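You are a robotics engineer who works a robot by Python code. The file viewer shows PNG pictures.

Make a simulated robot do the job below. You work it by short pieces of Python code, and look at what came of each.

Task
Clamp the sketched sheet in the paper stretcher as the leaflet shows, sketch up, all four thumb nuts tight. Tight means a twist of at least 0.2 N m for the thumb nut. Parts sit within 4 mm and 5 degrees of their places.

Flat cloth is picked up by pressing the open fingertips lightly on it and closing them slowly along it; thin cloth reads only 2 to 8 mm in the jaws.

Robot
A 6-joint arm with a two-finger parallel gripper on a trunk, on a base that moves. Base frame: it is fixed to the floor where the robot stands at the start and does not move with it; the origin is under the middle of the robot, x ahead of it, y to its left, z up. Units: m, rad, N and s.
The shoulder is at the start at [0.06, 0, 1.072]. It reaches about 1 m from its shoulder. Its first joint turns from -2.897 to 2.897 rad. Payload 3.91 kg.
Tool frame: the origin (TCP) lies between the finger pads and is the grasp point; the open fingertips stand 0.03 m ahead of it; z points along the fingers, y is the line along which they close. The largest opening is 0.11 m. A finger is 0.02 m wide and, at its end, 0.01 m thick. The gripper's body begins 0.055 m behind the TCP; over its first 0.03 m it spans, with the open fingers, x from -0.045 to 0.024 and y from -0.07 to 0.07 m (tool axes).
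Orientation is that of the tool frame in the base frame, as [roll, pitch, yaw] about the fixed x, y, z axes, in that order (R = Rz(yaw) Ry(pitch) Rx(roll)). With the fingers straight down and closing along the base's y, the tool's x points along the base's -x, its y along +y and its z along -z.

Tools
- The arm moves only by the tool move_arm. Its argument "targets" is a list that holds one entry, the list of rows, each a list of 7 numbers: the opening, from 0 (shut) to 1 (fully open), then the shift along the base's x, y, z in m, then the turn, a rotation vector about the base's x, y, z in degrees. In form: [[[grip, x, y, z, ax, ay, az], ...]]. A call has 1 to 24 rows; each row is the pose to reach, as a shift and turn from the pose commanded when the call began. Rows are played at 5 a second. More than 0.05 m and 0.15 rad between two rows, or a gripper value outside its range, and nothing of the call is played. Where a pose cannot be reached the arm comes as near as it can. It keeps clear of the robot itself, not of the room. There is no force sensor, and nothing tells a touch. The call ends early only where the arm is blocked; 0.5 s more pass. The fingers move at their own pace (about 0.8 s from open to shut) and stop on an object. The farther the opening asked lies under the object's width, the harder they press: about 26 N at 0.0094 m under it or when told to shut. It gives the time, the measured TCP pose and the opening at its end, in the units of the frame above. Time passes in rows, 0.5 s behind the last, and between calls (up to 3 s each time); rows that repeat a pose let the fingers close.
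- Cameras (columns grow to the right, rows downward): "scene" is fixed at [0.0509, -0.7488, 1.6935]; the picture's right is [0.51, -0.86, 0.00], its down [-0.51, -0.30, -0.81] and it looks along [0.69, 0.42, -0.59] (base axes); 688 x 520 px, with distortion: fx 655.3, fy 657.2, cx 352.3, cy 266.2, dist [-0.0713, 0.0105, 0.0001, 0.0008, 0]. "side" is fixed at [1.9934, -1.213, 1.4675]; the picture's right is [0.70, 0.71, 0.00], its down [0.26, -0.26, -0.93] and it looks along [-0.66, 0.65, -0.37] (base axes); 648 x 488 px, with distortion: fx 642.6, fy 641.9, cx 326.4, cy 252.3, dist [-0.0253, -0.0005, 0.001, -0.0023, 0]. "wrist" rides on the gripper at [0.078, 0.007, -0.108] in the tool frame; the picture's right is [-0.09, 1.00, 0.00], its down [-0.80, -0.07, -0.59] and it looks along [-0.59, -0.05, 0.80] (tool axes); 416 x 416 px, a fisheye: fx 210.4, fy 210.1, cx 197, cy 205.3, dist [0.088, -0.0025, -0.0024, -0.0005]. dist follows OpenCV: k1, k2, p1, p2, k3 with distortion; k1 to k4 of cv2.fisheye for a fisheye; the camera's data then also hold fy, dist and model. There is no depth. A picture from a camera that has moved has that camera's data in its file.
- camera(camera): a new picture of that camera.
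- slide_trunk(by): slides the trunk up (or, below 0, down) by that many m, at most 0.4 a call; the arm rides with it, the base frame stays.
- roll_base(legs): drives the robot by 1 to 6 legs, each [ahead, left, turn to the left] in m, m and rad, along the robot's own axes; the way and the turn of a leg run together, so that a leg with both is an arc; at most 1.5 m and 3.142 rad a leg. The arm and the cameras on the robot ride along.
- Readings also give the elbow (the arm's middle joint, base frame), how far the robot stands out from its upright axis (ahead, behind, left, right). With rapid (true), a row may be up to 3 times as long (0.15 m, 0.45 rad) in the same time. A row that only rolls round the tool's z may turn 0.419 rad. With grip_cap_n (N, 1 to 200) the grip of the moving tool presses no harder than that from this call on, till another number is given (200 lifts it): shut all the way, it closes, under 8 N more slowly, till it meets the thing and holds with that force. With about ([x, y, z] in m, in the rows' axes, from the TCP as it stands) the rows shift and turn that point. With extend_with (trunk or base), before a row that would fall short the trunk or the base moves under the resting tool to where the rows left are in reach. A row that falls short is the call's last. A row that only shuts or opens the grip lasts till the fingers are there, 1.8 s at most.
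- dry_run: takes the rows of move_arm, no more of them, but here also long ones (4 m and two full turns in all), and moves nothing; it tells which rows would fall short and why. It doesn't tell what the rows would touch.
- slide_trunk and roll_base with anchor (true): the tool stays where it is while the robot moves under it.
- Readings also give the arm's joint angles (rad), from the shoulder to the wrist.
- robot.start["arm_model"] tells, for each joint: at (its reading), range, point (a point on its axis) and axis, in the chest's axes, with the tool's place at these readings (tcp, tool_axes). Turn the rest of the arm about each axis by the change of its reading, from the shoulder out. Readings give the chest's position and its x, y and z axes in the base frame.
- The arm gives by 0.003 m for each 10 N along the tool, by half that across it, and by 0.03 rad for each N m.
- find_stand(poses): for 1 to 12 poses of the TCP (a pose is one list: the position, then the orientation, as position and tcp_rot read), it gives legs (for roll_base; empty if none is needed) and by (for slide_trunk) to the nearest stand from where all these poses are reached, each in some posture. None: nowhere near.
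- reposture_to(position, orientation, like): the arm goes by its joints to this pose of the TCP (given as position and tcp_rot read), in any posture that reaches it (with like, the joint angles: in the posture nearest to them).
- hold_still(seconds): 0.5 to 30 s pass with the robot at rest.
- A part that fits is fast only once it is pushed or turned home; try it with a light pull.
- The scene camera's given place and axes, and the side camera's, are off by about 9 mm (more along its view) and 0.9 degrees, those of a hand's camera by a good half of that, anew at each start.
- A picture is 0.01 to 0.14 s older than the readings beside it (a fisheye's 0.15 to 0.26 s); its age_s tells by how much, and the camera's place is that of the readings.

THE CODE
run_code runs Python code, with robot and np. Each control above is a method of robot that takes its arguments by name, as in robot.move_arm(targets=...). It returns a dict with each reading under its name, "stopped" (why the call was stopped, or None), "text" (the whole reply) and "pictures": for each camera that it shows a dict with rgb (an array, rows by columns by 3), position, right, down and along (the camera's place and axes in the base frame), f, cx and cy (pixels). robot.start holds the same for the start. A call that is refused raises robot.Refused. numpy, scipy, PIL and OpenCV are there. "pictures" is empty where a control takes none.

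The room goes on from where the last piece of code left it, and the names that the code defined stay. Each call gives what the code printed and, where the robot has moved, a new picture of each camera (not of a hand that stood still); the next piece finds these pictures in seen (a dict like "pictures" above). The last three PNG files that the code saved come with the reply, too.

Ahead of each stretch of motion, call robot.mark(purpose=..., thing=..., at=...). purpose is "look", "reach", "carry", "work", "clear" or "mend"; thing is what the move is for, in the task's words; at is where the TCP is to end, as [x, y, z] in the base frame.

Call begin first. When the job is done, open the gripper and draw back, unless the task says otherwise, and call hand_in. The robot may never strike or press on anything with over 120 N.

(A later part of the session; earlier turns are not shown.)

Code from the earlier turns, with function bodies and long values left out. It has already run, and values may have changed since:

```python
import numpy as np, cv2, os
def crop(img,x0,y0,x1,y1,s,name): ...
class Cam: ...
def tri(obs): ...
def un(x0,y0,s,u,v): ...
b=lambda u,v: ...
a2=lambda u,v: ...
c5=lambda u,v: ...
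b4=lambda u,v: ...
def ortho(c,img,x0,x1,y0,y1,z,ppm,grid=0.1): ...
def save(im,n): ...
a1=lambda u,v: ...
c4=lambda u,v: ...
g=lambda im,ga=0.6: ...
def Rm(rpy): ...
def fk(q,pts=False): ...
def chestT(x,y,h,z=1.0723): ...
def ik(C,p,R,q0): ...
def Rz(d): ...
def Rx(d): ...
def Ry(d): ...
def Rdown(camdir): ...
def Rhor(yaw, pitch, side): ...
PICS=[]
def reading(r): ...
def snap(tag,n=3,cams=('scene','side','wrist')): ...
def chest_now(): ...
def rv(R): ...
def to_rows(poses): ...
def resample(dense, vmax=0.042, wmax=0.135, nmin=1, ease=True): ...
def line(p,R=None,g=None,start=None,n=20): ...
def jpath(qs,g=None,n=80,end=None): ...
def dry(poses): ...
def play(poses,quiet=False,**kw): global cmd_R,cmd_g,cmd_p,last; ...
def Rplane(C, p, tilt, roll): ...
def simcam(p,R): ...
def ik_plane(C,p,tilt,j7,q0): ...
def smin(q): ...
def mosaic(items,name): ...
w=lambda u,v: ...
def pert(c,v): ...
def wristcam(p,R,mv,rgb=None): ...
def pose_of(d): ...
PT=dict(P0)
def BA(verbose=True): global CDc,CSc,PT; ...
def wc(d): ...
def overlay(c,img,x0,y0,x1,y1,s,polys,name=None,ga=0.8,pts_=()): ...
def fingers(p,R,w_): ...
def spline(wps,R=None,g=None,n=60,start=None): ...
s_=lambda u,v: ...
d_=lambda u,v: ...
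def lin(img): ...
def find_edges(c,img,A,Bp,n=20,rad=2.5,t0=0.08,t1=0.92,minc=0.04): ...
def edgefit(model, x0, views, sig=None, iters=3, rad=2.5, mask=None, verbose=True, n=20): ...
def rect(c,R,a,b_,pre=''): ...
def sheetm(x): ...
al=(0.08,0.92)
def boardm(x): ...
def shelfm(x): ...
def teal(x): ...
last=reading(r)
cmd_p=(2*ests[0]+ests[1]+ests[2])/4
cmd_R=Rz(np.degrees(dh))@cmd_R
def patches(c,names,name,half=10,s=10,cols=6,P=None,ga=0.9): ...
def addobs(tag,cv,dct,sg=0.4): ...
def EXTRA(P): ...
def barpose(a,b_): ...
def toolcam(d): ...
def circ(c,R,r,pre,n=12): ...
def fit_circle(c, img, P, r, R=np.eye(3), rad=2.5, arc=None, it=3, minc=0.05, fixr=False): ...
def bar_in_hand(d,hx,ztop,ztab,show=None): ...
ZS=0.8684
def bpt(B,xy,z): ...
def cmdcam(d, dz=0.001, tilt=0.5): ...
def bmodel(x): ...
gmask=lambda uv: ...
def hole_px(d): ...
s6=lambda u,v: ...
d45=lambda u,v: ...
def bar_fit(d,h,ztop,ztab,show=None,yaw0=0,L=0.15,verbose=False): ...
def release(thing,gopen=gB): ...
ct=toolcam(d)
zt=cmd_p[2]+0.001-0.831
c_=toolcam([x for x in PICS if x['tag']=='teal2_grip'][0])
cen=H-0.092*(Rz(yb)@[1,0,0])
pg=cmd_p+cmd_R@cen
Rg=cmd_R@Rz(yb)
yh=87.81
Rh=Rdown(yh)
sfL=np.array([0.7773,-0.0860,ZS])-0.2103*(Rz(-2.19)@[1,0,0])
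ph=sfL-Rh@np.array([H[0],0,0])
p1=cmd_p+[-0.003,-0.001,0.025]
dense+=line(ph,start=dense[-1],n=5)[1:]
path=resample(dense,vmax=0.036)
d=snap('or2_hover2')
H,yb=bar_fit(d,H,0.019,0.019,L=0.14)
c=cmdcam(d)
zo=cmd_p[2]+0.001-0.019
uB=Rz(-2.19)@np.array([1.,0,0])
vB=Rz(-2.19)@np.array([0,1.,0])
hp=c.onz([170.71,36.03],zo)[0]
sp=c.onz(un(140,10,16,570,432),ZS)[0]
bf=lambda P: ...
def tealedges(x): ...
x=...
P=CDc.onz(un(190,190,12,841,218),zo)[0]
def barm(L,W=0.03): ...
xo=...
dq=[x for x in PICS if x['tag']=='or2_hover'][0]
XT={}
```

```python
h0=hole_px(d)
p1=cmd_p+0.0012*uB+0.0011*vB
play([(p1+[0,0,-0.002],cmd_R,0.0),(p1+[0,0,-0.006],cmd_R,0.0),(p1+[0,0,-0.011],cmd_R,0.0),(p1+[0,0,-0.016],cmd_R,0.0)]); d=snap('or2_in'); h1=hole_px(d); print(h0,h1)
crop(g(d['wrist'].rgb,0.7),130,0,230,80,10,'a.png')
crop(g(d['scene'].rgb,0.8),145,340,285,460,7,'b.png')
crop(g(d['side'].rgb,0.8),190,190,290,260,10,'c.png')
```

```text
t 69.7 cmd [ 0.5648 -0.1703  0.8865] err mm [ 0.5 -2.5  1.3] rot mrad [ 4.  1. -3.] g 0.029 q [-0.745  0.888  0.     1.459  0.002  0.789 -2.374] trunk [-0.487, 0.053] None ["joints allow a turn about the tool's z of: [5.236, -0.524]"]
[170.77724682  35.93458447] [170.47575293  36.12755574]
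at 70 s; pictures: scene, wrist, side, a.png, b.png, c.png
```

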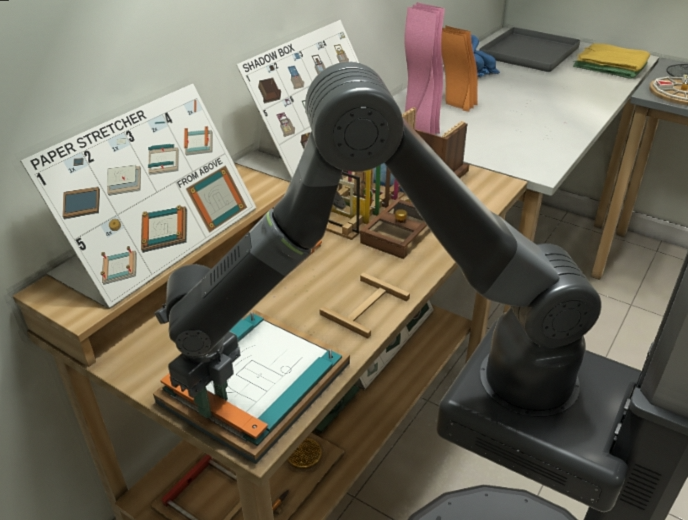

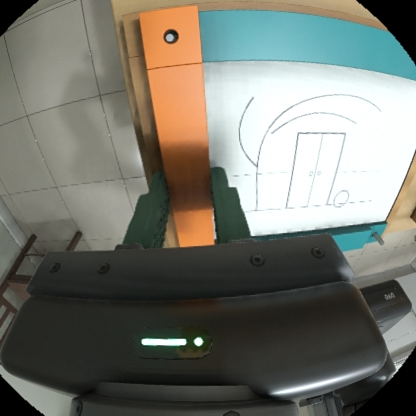

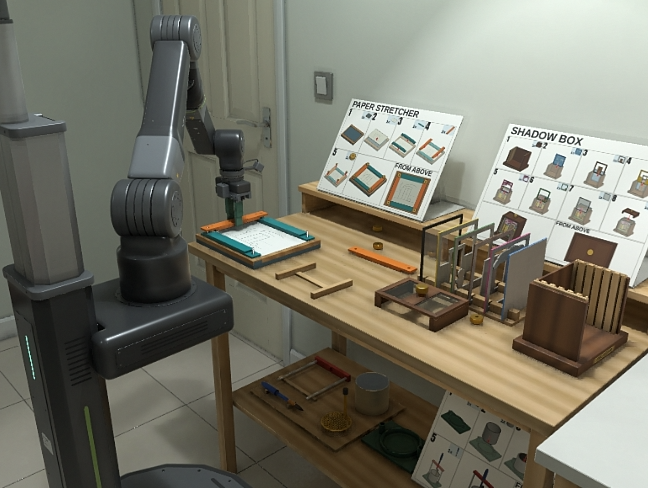

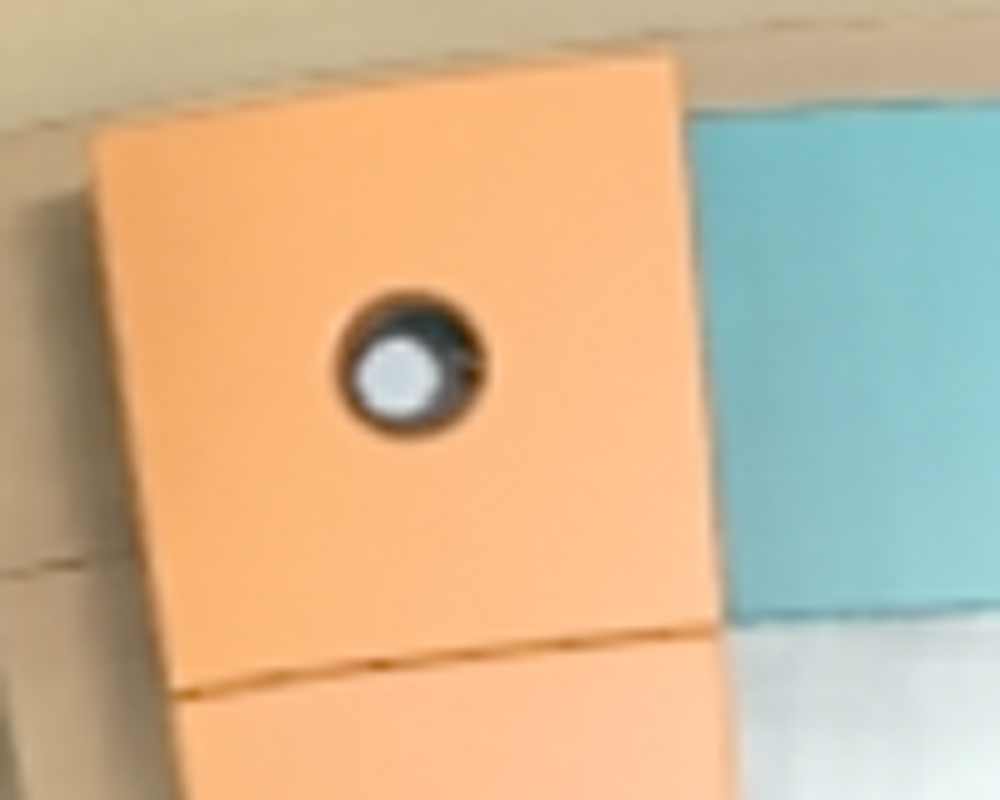

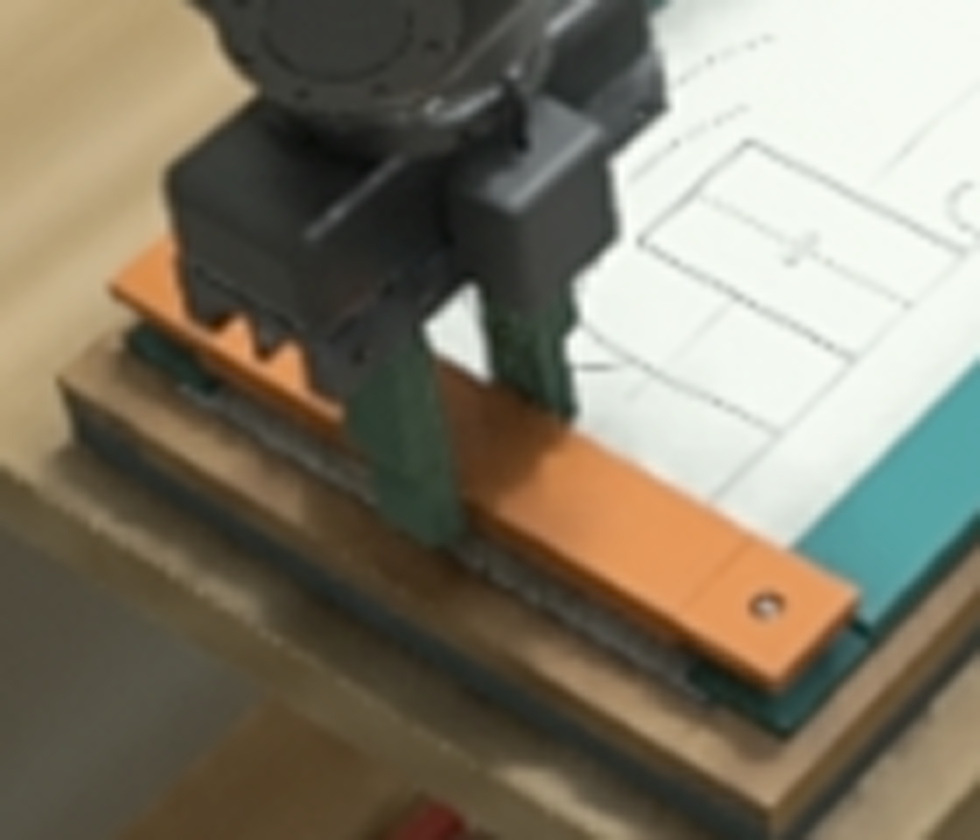

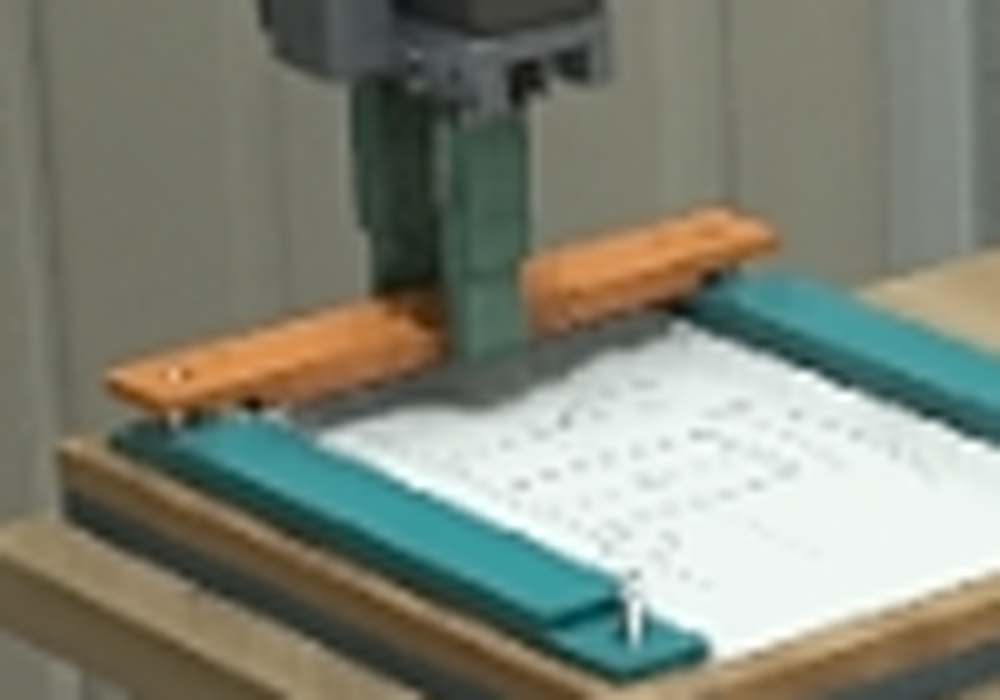

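```python
p1=cmd_p-0.0005*uB-0.0002*vB; pz=p1.copy(); pz[2]=0.8751
play([(p1+[0,0,-0.003],cmd_R,0.0),(p1+[0,0,-0.007],cmd_R,0.0),(pz,cmd_R,0.0)]); d=snap('or2_down')
H_,yb_=bar_fit(d,H,0.019,0.019,L=0.14)
crop(g(d['wrist'].rgb,0.7),130,0,230,80,10,'a.png')
crop(g(d['scene'].rgb,0.8),145,340,285,460,7,'b.png')
crop(g(d['side'].rgb,0.8),190,190,290,260,10,'c.png')
```

```text
t 70.5 cmd [ 0.5643 -0.1705  0.8751] err mm [ 1.2 -1.5  4.8] rot mrad [ 8.  1. -3.] g 0.029 q [-0.745  0.906  0.     1.461 -0.005  0.768 -2.365] trunk [-0.487, 0.053] None ["joints allow a turn about the tool's z of: [5.236, -0.524]"]
edge y 0.0002 yaw -0.03 deg width 0.0299 | hole [0.0935 0.0004 0.019 ] r 0.0038 40 0.1 px [170.7   36.08]
at 71 s; pictures: scene, wrist, side, a.png, b.png, c.png
```

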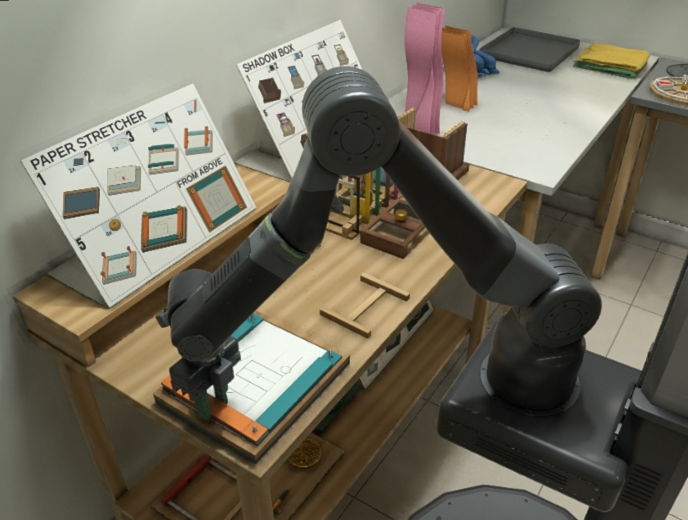

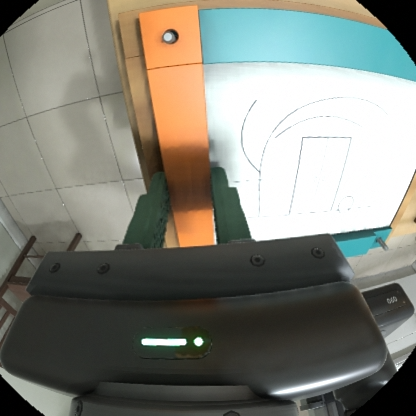

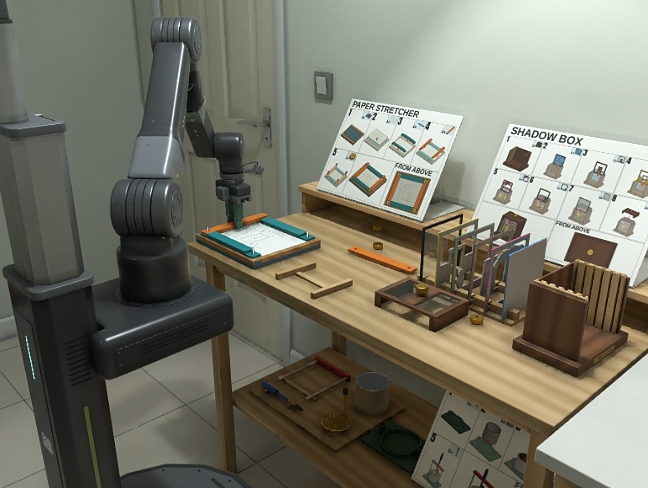

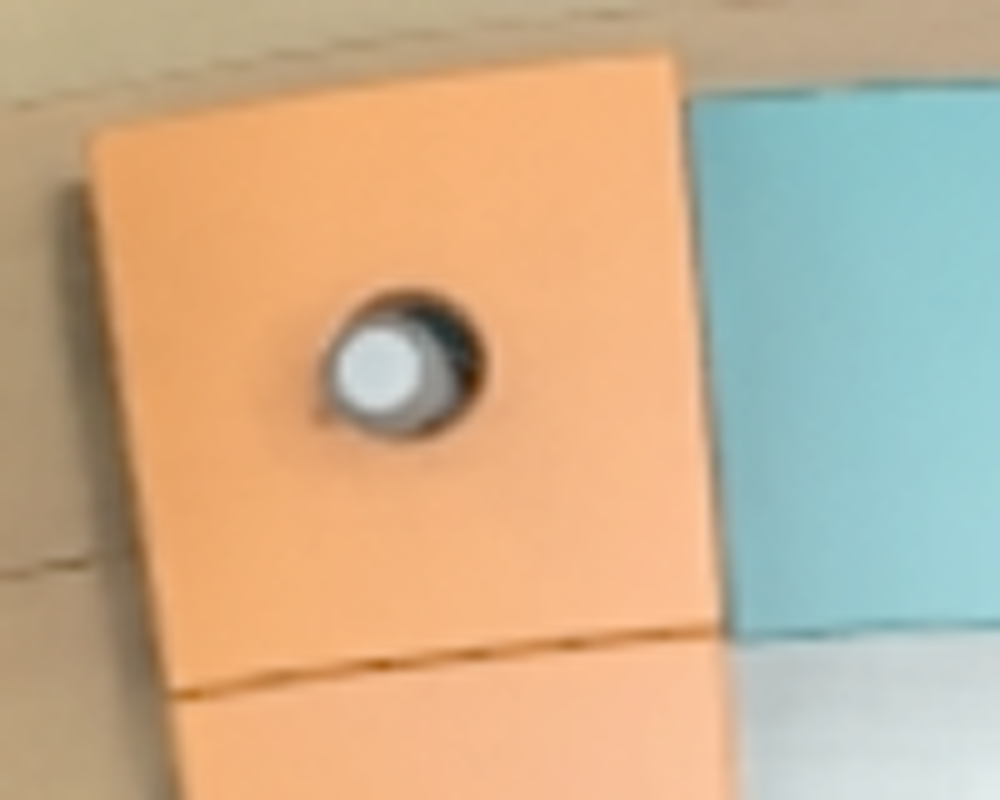

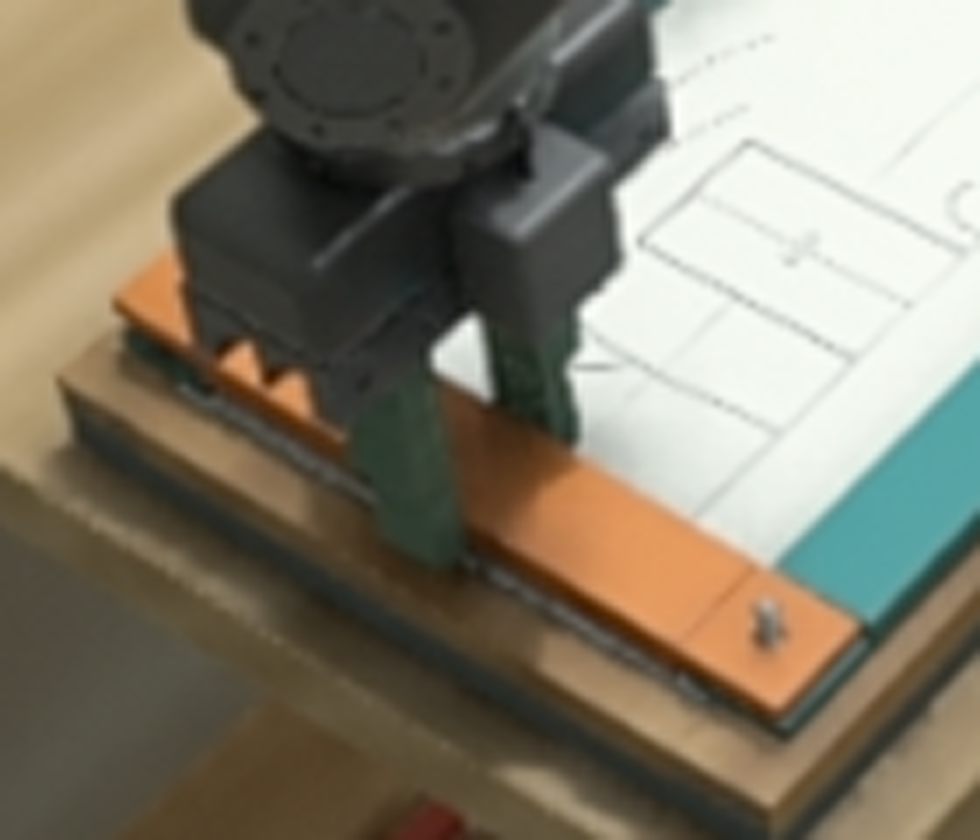

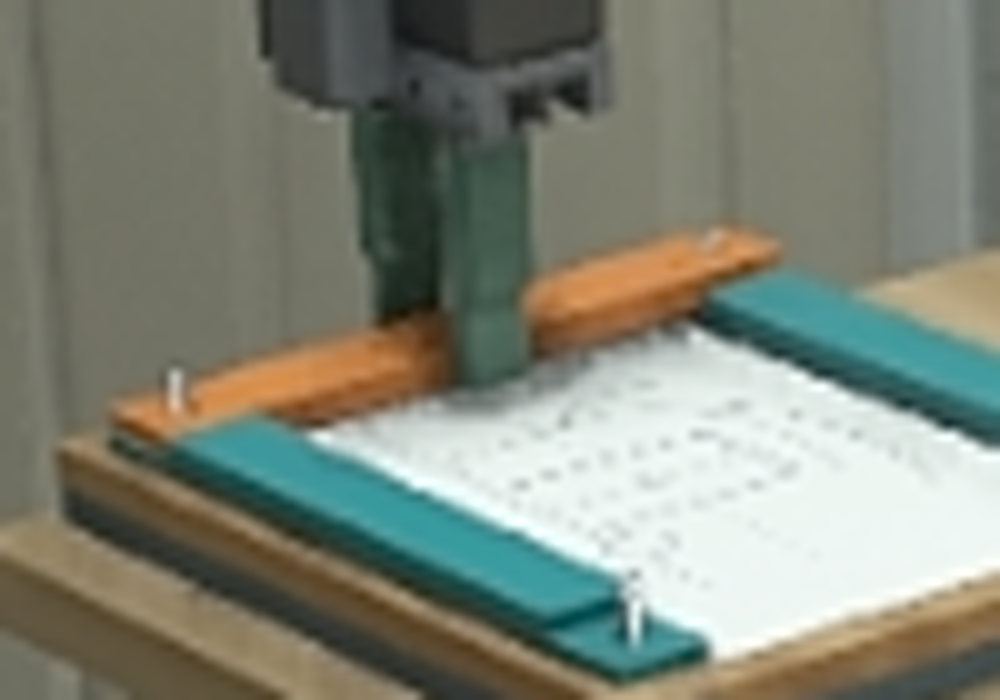

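```python
robot.mark(purpose='mend',thing='first orange bar',at=(cmd_p-0.0013*vB).tolist())
p0_=cmd_p.copy(); sh=-0.0014*vB-0.0003*uB
play([(p0_+[0,0,0.0045],cmd_R,0.0),(p0_+sh+[0,0,0.0048],cmd_R,0.0),(p0_+sh+[0,0,0.0025],cmd_R,0.0),(p0_+sh+[0,0,-0.0003],cmd_R,0.0)]); d=snap('or2_down2')
H_,yb_=bar_fit(d,H,0.019,0.019,L=0.14)
crop(g(d['wrist'].rgb,0.7),130,0,230,80,10,'a.png')
crop(g(d['scene'].rgb,0.8),145,340,285,460,7,'b.png')
crop(g(d['side'].rgb,0.8),190,190,290,260,10,'c.png')
```

```text
t 71.6 cmd [ 0.564  -0.1719  0.8748] err mm [-0.3 -1.1  2.6] rot mrad [-8.  2. -2.] g 0.029 q [-0.745  0.913  0.     1.454  0.009  0.777 -2.377] trunk [-0.487, 0.053] None ["joints allow a turn about the tool's z of: [5.236, -0.524]"]
edge y 0.0001 yaw -0.18 deg width 0.0303 | hole [0.0936 0.0002 0.019 ] r 0.0040 40 0.1 px [170.37  35.93]
at 72 s; pictures: scene, wrist, side, a.png, b.png, c.png
```

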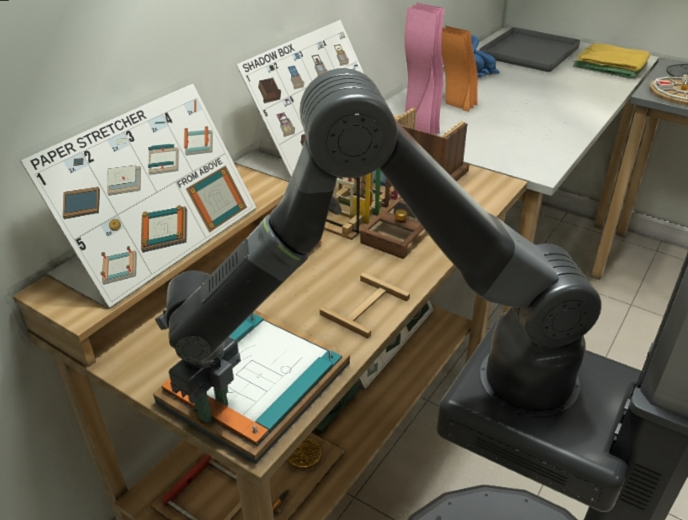

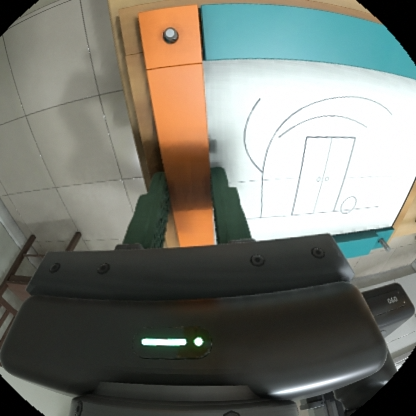

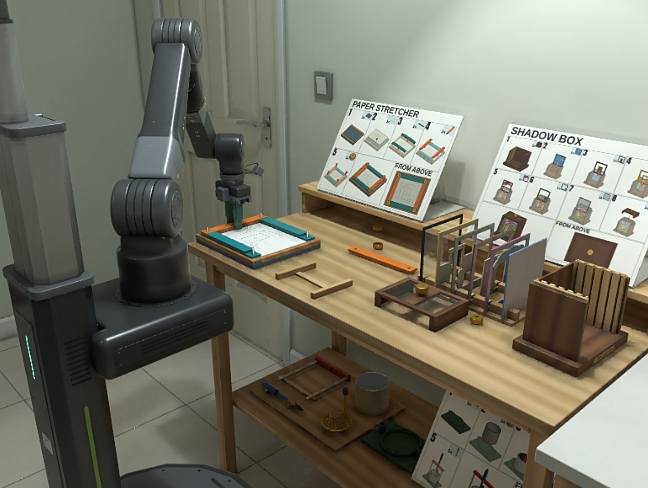

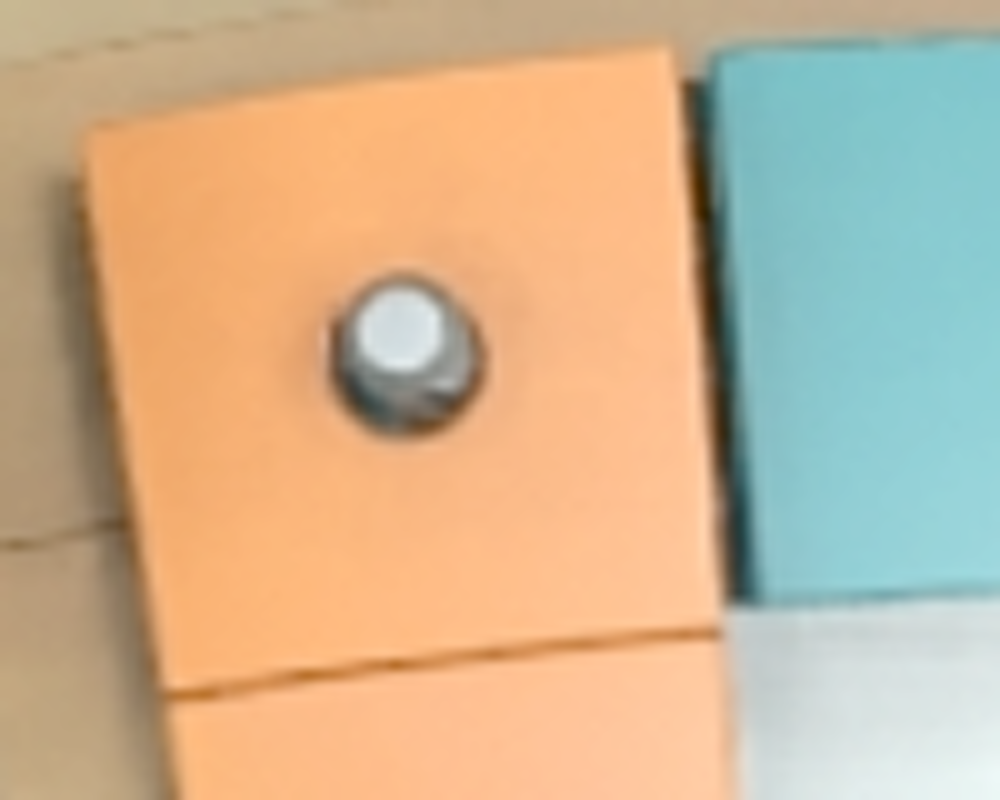

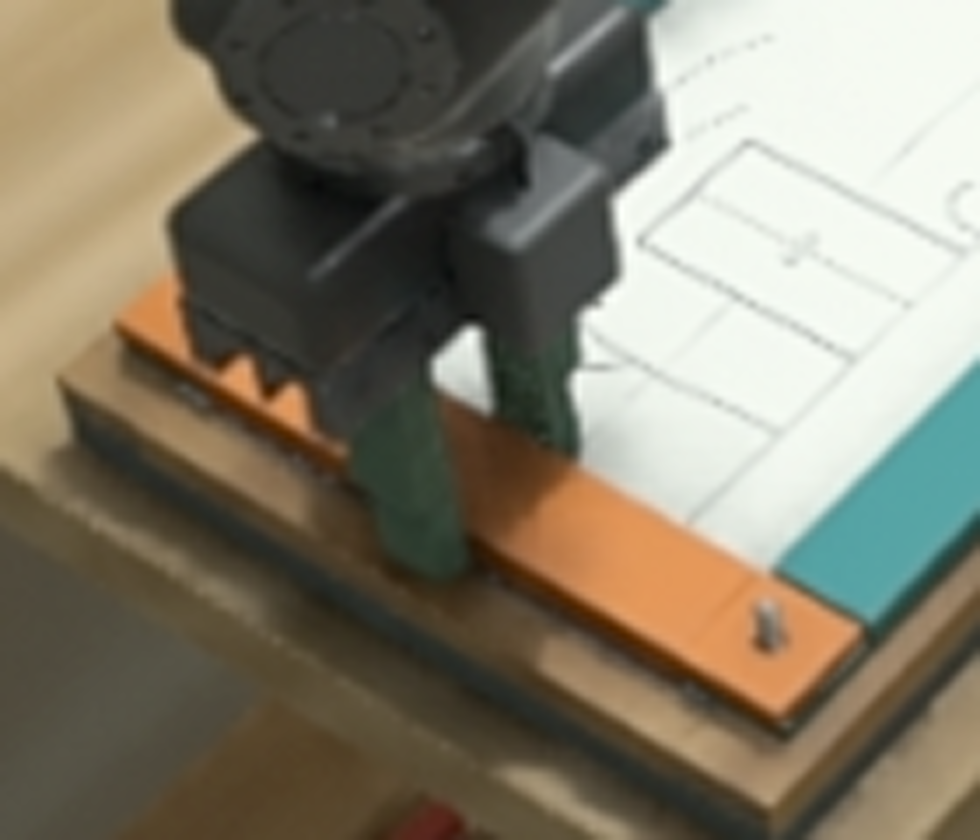

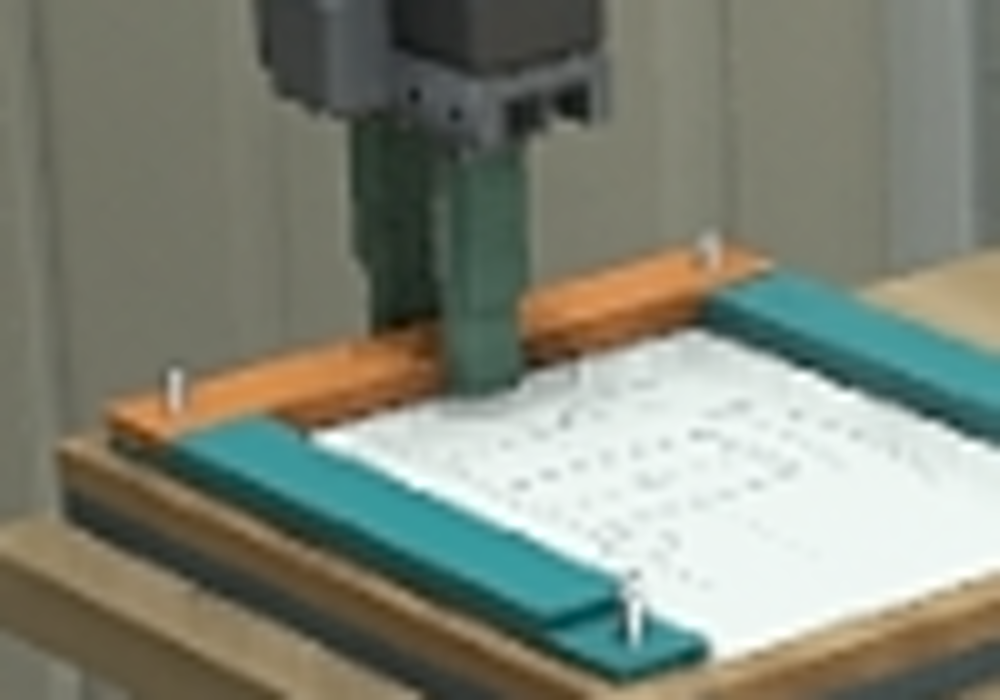

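```python
play(release('first orange bar'),quiet=True)
cO,yO=barpose('or1_hL','or1_hR'); print(cO,yO)
pg=np.r_[cO[0]-0.001,cO[1]+0.0005,0.8486]
robot.mark(purpose='reach',thing='second orange bar',at=pg.tolist())
dense=spline([cmd_p+[0.04,0.012,0.02],pg+[-0.09,-0.035,0.075],pg+[-0.008,-0.003,0.045]],R=Rdown(yO))
dense+=line(pg+[0,0,0.035],start=dense[-1],n=4)[1:]
play(resample(dense,vmax=0.046,wmax=0.14)); d=snap('or1_hover')
zt=cmd_p[2]+0.001-0.831
H,yb=bar_fit(d,[0.092,0,0],zt,zt,'a.png',L=0.14)
crop(g(d['scene'].rgb,0.8),140,290,365,465,5,'b.png')
xo=edgefit(barm(0.214),[0.5648,-0.1715,0.8572,np.radians(87.8),0,0],[(CSc,d['scene'].rgb,{'l':al,'n':al,'f':al,'r':al}),(CDc,d['side'].rgb,{'l':(0.4,0.9),'r':al,'f':al})],sig=[.003,.003,.003,.02,.02,.001],rad=1.75)
print('orange',xo[:3].round(4),np.degrees(xo[3:5]).round(2),xo[5])
for nm in XT:
    xt=edgefit(barm(0.178),XT[nm],[(CSc,d['scene'].rgb,{'l':al,'n':al,'f':al}),(CDc,d['side'].rgb,{'r':(0.1,0.6),'n':al,'f':al})],sig=[.003,.003,.001,.02,.002,.0005],rad=1.75,verbose=False)
    XT[nm]=xt; print(nm,xt[:3].round(4),np.degrees(xt[3:5]).round(2),xt[5])
crop(g(d['side'].rgb,0.8),185,200,330,280,8,'c.png')
```

```text
[ 0.99170899 -0.02150301  0.83095496] -0.47462091088269415
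t 76.9 cmd [ 0.9907 -0.021   0.8836] err mm [ 2.3 -0.9  3.6] rot mrad [-1.  5. -2.] g 0.0478 q [ 0.087  0.997  0.     1.215  0.005  0.929 -1.662] trunk [-0.487, 0.053] None ["joints allow a turn about the tool's z of: [4.538, -1.222]"]
edge y -0.0012 yaw -0.29 deg width 0.0293 | hole [ 0.0906 -0.0012  0.0536] r 0.0040 40 0.02 px [174.06  47.57]
[(0, 'l', 20, 0.02, 0.07), (0, 'n', 20, 0.03, 0.13), (0, 'f', 20, -0.01, 0.06), (0, 'r', 15, 0.02, 0.29), (1, 'l', 20, -0.02, 0.03), (1, 'r', 20, -0.06, 0.18), (1, 'f', 19, -0.08, 0.14)]
orange [ 0.5638 -0.172   0.8572] [88.07 -0.23] 3.817114754266225e-05
far [ 0.6718 -0.0821  0.8561] [-2.06  0.19] 0.0002121866507604339
near [ 0.6649 -0.2678  0.8566] [-2.12  0.18] 0.00019487171768266267
at 77 s; pictures: scene, wrist, side, a.png, b.png, c.png
```

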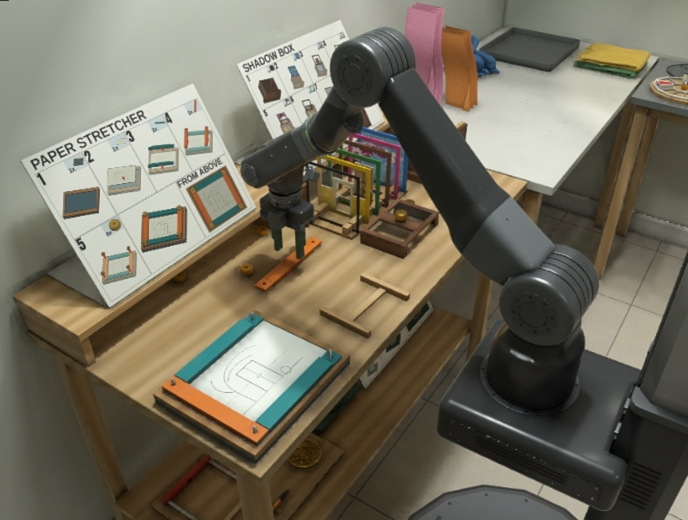

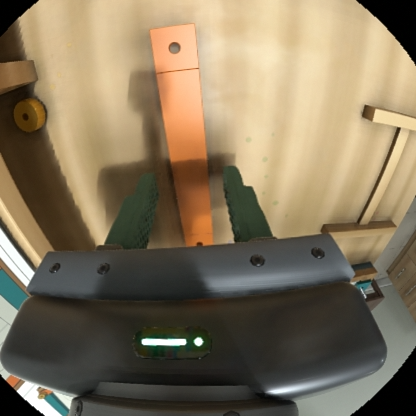

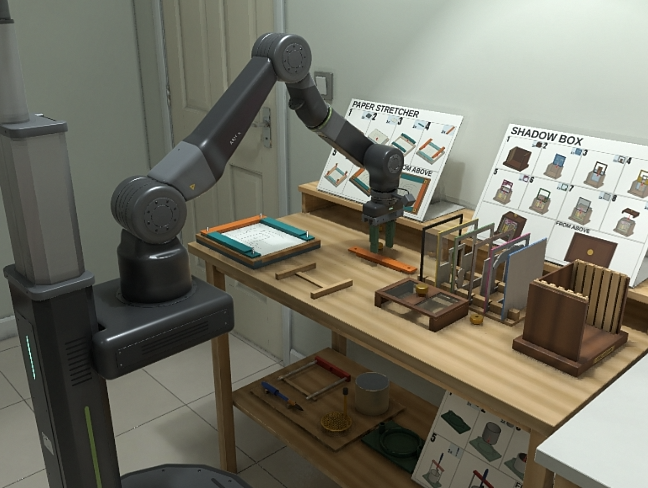

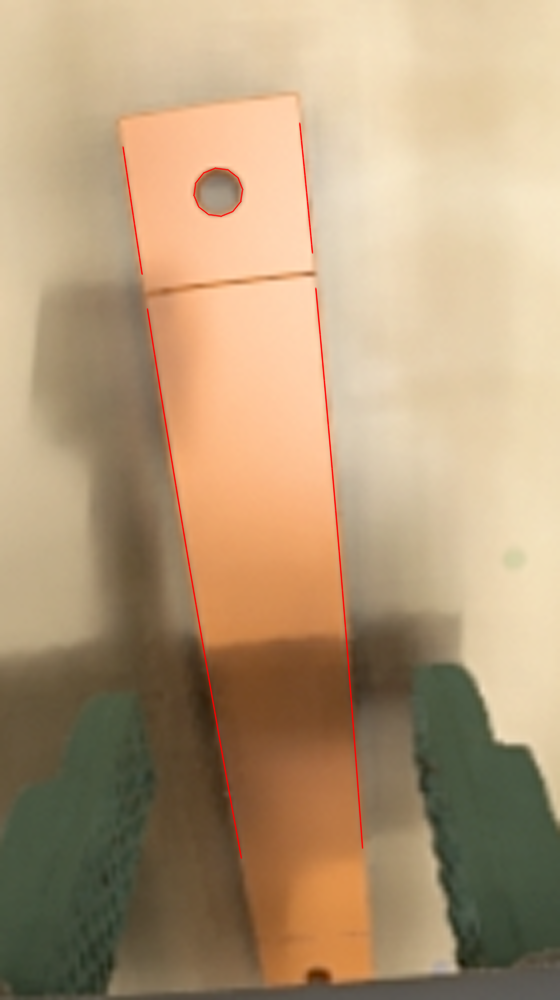

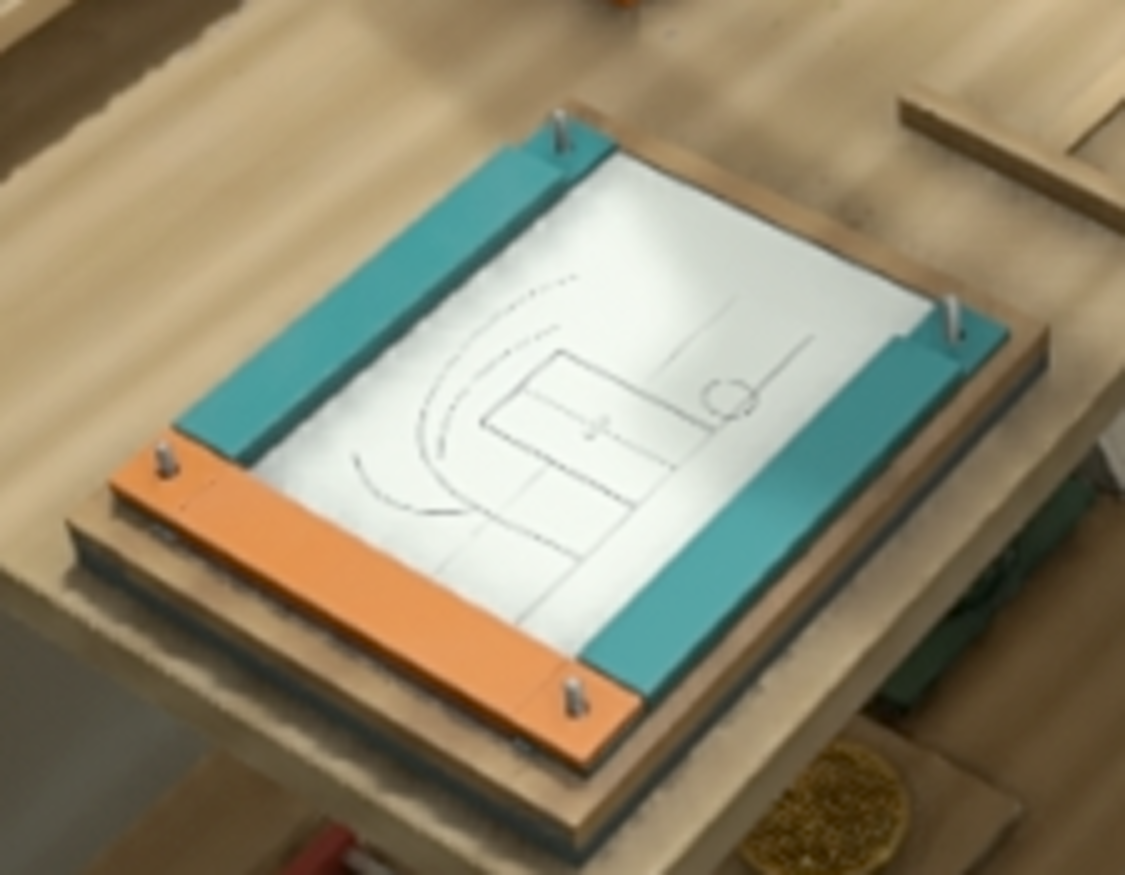

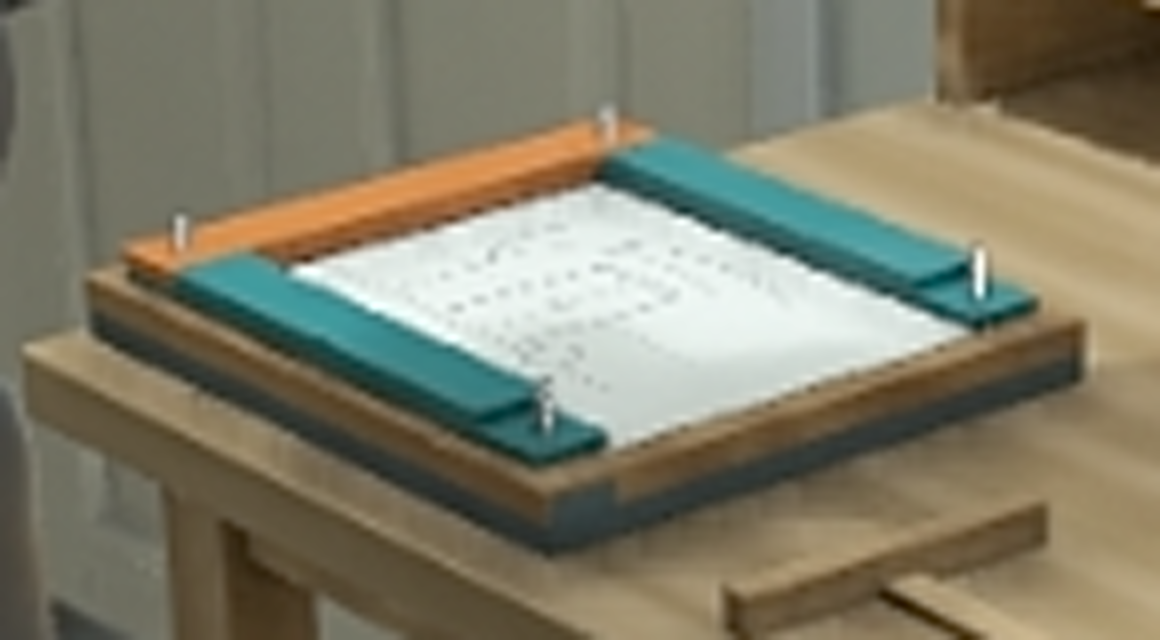

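```python
cen=H-0.0912*(Rz(yb)@[1,0,0]); cen[2]=0
pg=cmd_p+cmd_R@cen; pg[2]=0.8484; Rg=cmd_R@Rz(yb); print(pg,yb)
robot.mark(purpose='reach',thing='second orange bar',at=pg.tolist())
play(resample(spline([pg+[0,0,0.018],pg],R=Rg),vmax=0.016)+[(pg,Rg,0.0)]); d=snap('or1_grip',cams=('wrist',))
H,yb=bar_fit(d,[0.092,0],0.019,0.019,L=0.14)
assert 0.027<last['g']<0.031
Rh=Rdown(87.85); sfR=np.array([0.7773,-0.0860,ZS])+0.0009*uB+0.0003*vB
ph=sfR-Rh@np.array([H[0],0,0]); ph[2]=0.8945
robot.mark(purpose='carry',thing='second orange bar',at=[ph[0],ph[1],0.875])
p1=cmd_p+[-0.002,-0.002,0.022]
dense=line(p1,n=5)+spline([p1+[-0.03,-0.04,0.042],ph+[0.06,0.03,0.026],ph+[0.005,0.002,0.014]],R=Rh,start=(p1,cmd_R,0.0))[1:]
path=resample(dense,vmax=0.036,wmax=0.14)+[(ph+[0,0,0.006],Rh,0.0),(ph,Rh,0.0)]; print(len(path))
play(path); d=snap('or1_hover2')
H,yb=bar_fit(d,H,0.019,0.019,L=0.14)
crop(g(d['wrist'].rgb,0.7),110,0,230,80,10,'a.png')
crop(g(d['scene'].rgb,0.8),225,285,365,385,8,'b.png')
crop(g(d['side'].rgb,0.8),230,205,330,275,12,'c.png')
```

```text
[ 0.99008228 -0.02027622  0.8484    ] -0.28860394125992733
t 78.7 cmd [ 0.9901 -0.0203  0.8484] err mm [ 1.1 -1.8  0.4] rot mrad [-1.  4. -4.] g 0.0291 q [ 0.084  1.058  0.     1.213  0.003  0.869 -1.667] trunk [-0.487, 0.053] None ["joints allow a turn about the tool's z of: [4.538, -1.222]"]
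edge y 0.0001 yaw 0.25 deg width 0.0294 | hole [0.0924 0.0002 0.019 ] r 0.0040 40 0.02 px [170.68  38.35]
15
t 82.7 cmd [ 0.7747 -0.178   0.8945] err mm [ 1.5 -1.1  0.9] rot mrad [-3. -0. -6.] g 0.0291 q [-0.375  0.754  0.     1.745  0.002  0.644 -2.738] trunk [-0.487, 0.053] None ["joints allow a turn about the tool's z of: [5.76, -0.175]"]
edge y 0.0001 yaw 0.03 deg width 0.0298 | hole [0.0925 0.0002 0.019 ] r 0.0039 40 0.05 px [170.56  38.04]
at 83 s; pictures: scene, wrist, side, a.png, b.png, c.png
```

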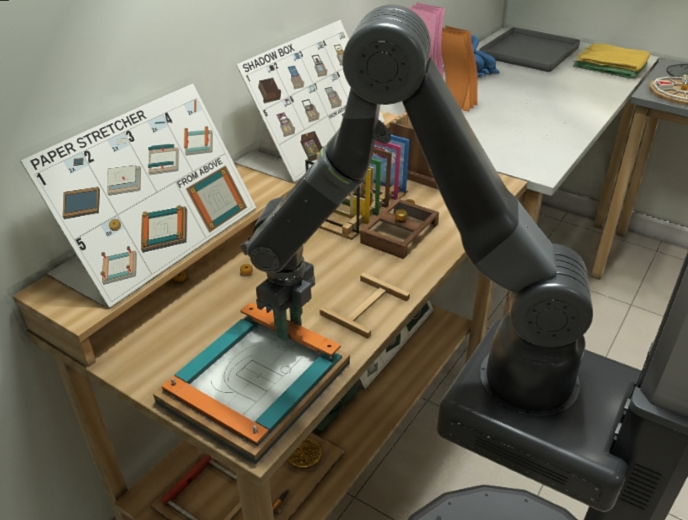

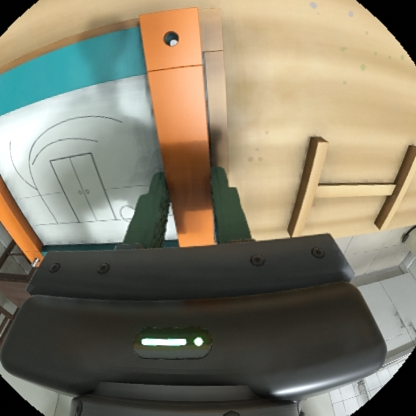

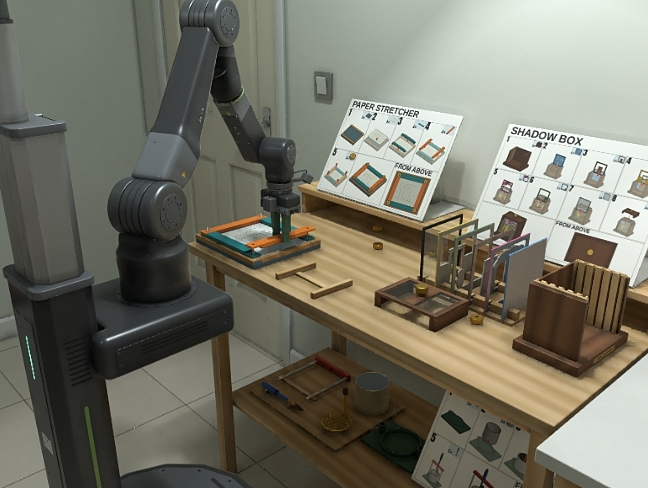

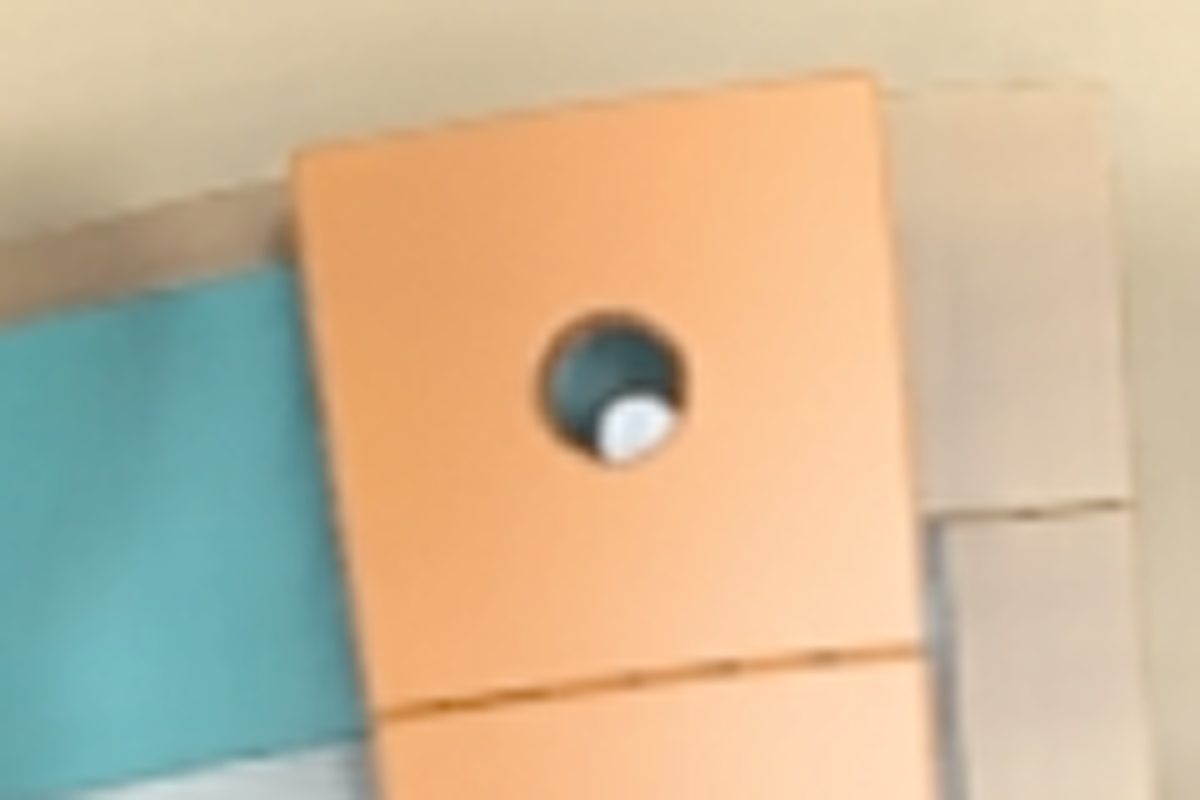

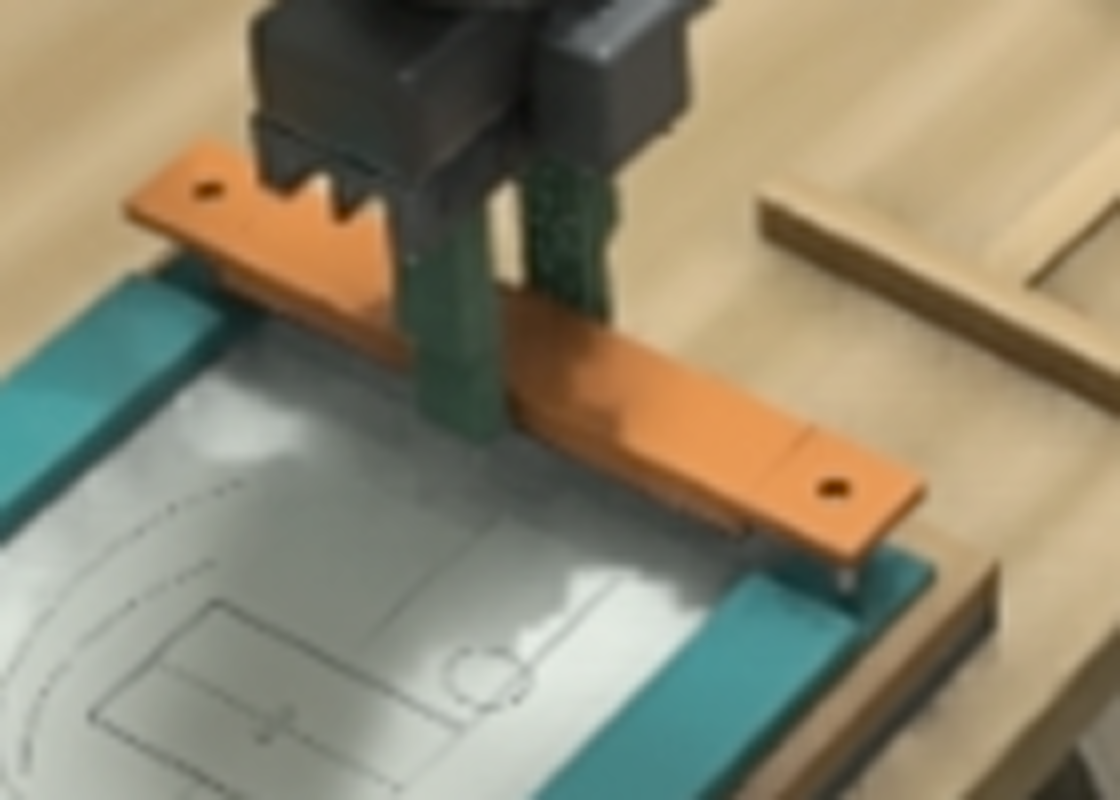

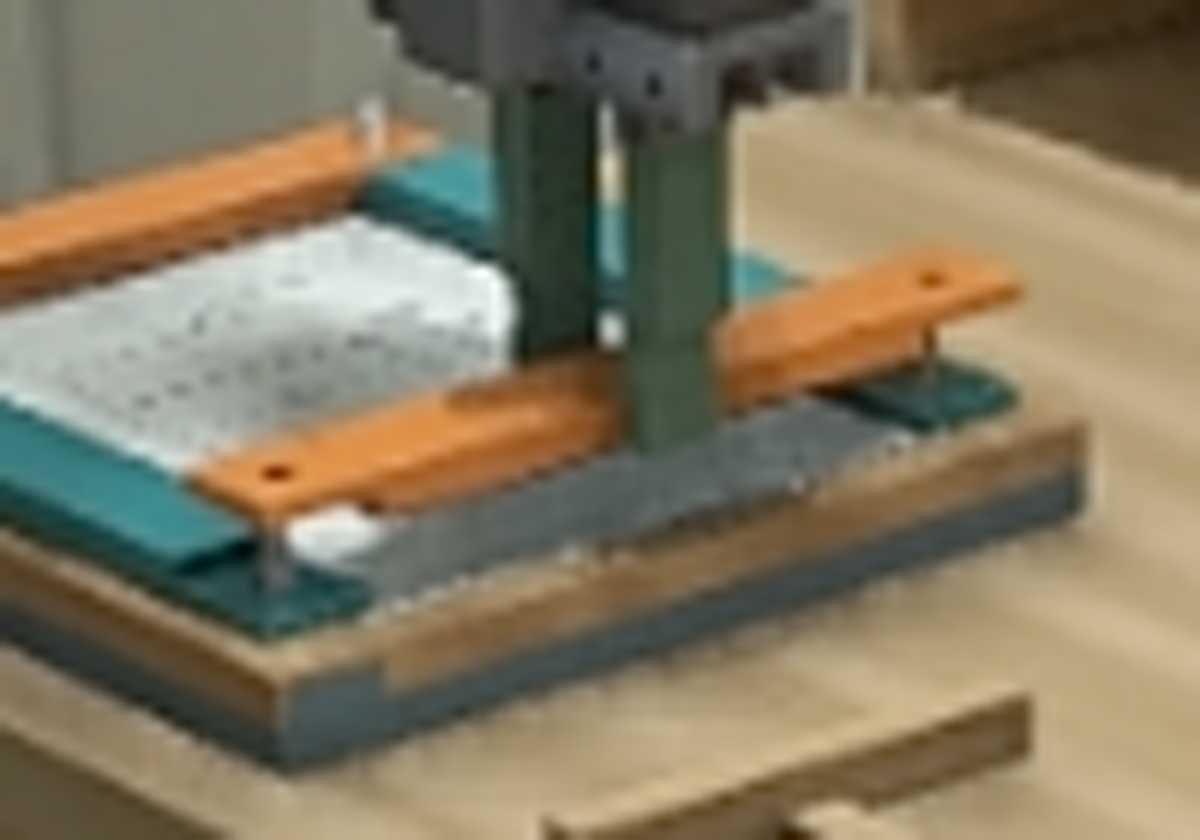

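```python
c=cmdcam(d); zo=cmd_p[2]+0.001-0.019
hp=c.onz([170.56,38.04],zo)[0]; sp=c.onz(un(110,0,10,638,434),ZS)[0]
print('hole',hp.round(4),'stud rel',bf(sp).round(1))
def tealedges2(x):
    o=np.r_[hp[:2],0.8572]
    f=lambda a,b_: o+a*uB+b_*vB
    return {'fi':(f(-0.022,x[0]),f(-0.19,x[0]+x[1]*0.172)),'fo':(f(-0.022,x[2]),f(-0.19,x[2]+x[1]*0.172))}
x=edgefit(tealedges2,[-0.016,0,0.014],[(c,c.rgb,{'fi':(0.03,0.6),'fo':(0.03,0.6)})],sig=[.003,.02,.003],rad=2.5); print((x*1e3).round(1))
xo=edgefit(barm(0.214),[0.7755,-0.178,0.8765,np.radians(87.8),0,0],[(CSc,d['scene'].rgb,{'l':al,'n':(0.03,0.35),'f':(0.03,0.4),'r':al}),(CDc,d['side'].rgb,{'l':al,'r':al,'f':(0.03,0.3),'n':(0.05,0.35)})],sig=[.003,.003,.003,.02,.005,.001],rad=1.75)
print('orange',xo[:3].round(4),np.degrees(xo[3:5]).round(2),xo[5])
XT={'far':np.array([0.6737,-0.0826,0.8567,np.radians(-2.19),0,0]),'near':np.array([0.6666,-0.2681,0.8569,np.radians(-2.2),0,0])}
for nm,sg in (('far',1),('near',-1)):
    hO=xo[:3]+Rz(np.degrees(xo[3]))@[sg*0.092,0,0]; hT=XT[nm][:3]+Rz(np.degrees(XT[nm][3]))@[0.105,0,0]
    print(nm,'teal hole - orange hole',(np.array([(hT-hO)@uB,(hT-hO)@vB])*1e3).round(1))
```

```text
hole [ 0.7784 -0.0856  0.8765] stud rel [ 0.5 -1.8]
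[(0, 'fi', 20, -0.01, 0.11), (0, 'fo', 20, 0.01, 0.05)]
[-16.9  -3.8  13. ]
[(0, 'l', 20, -0.06, 0.09), (0, 'n', 20, -0.0, 0.11), (0, 'f', 20, -0.03, 0.3), (0, 'r', 20, -0.04, 0.08), (1, 'l', 20, 0.07, 0.04), (1, 'r', 16, 0.53, 0.79), (1, 'f', 20, 0.07, 0.68), (1, 'n', 20, -0.01, 0.61)]
orange [ 0.7755 -0.1773  0.8769] [87.93  0.05] 0.0001575980093380372
far teal hole - orange hole [-0.1 -1.2]
near teal hole - orange hole [-0.5 -2.9]
at 83 s; pictures: none, as the robot has not moved
```

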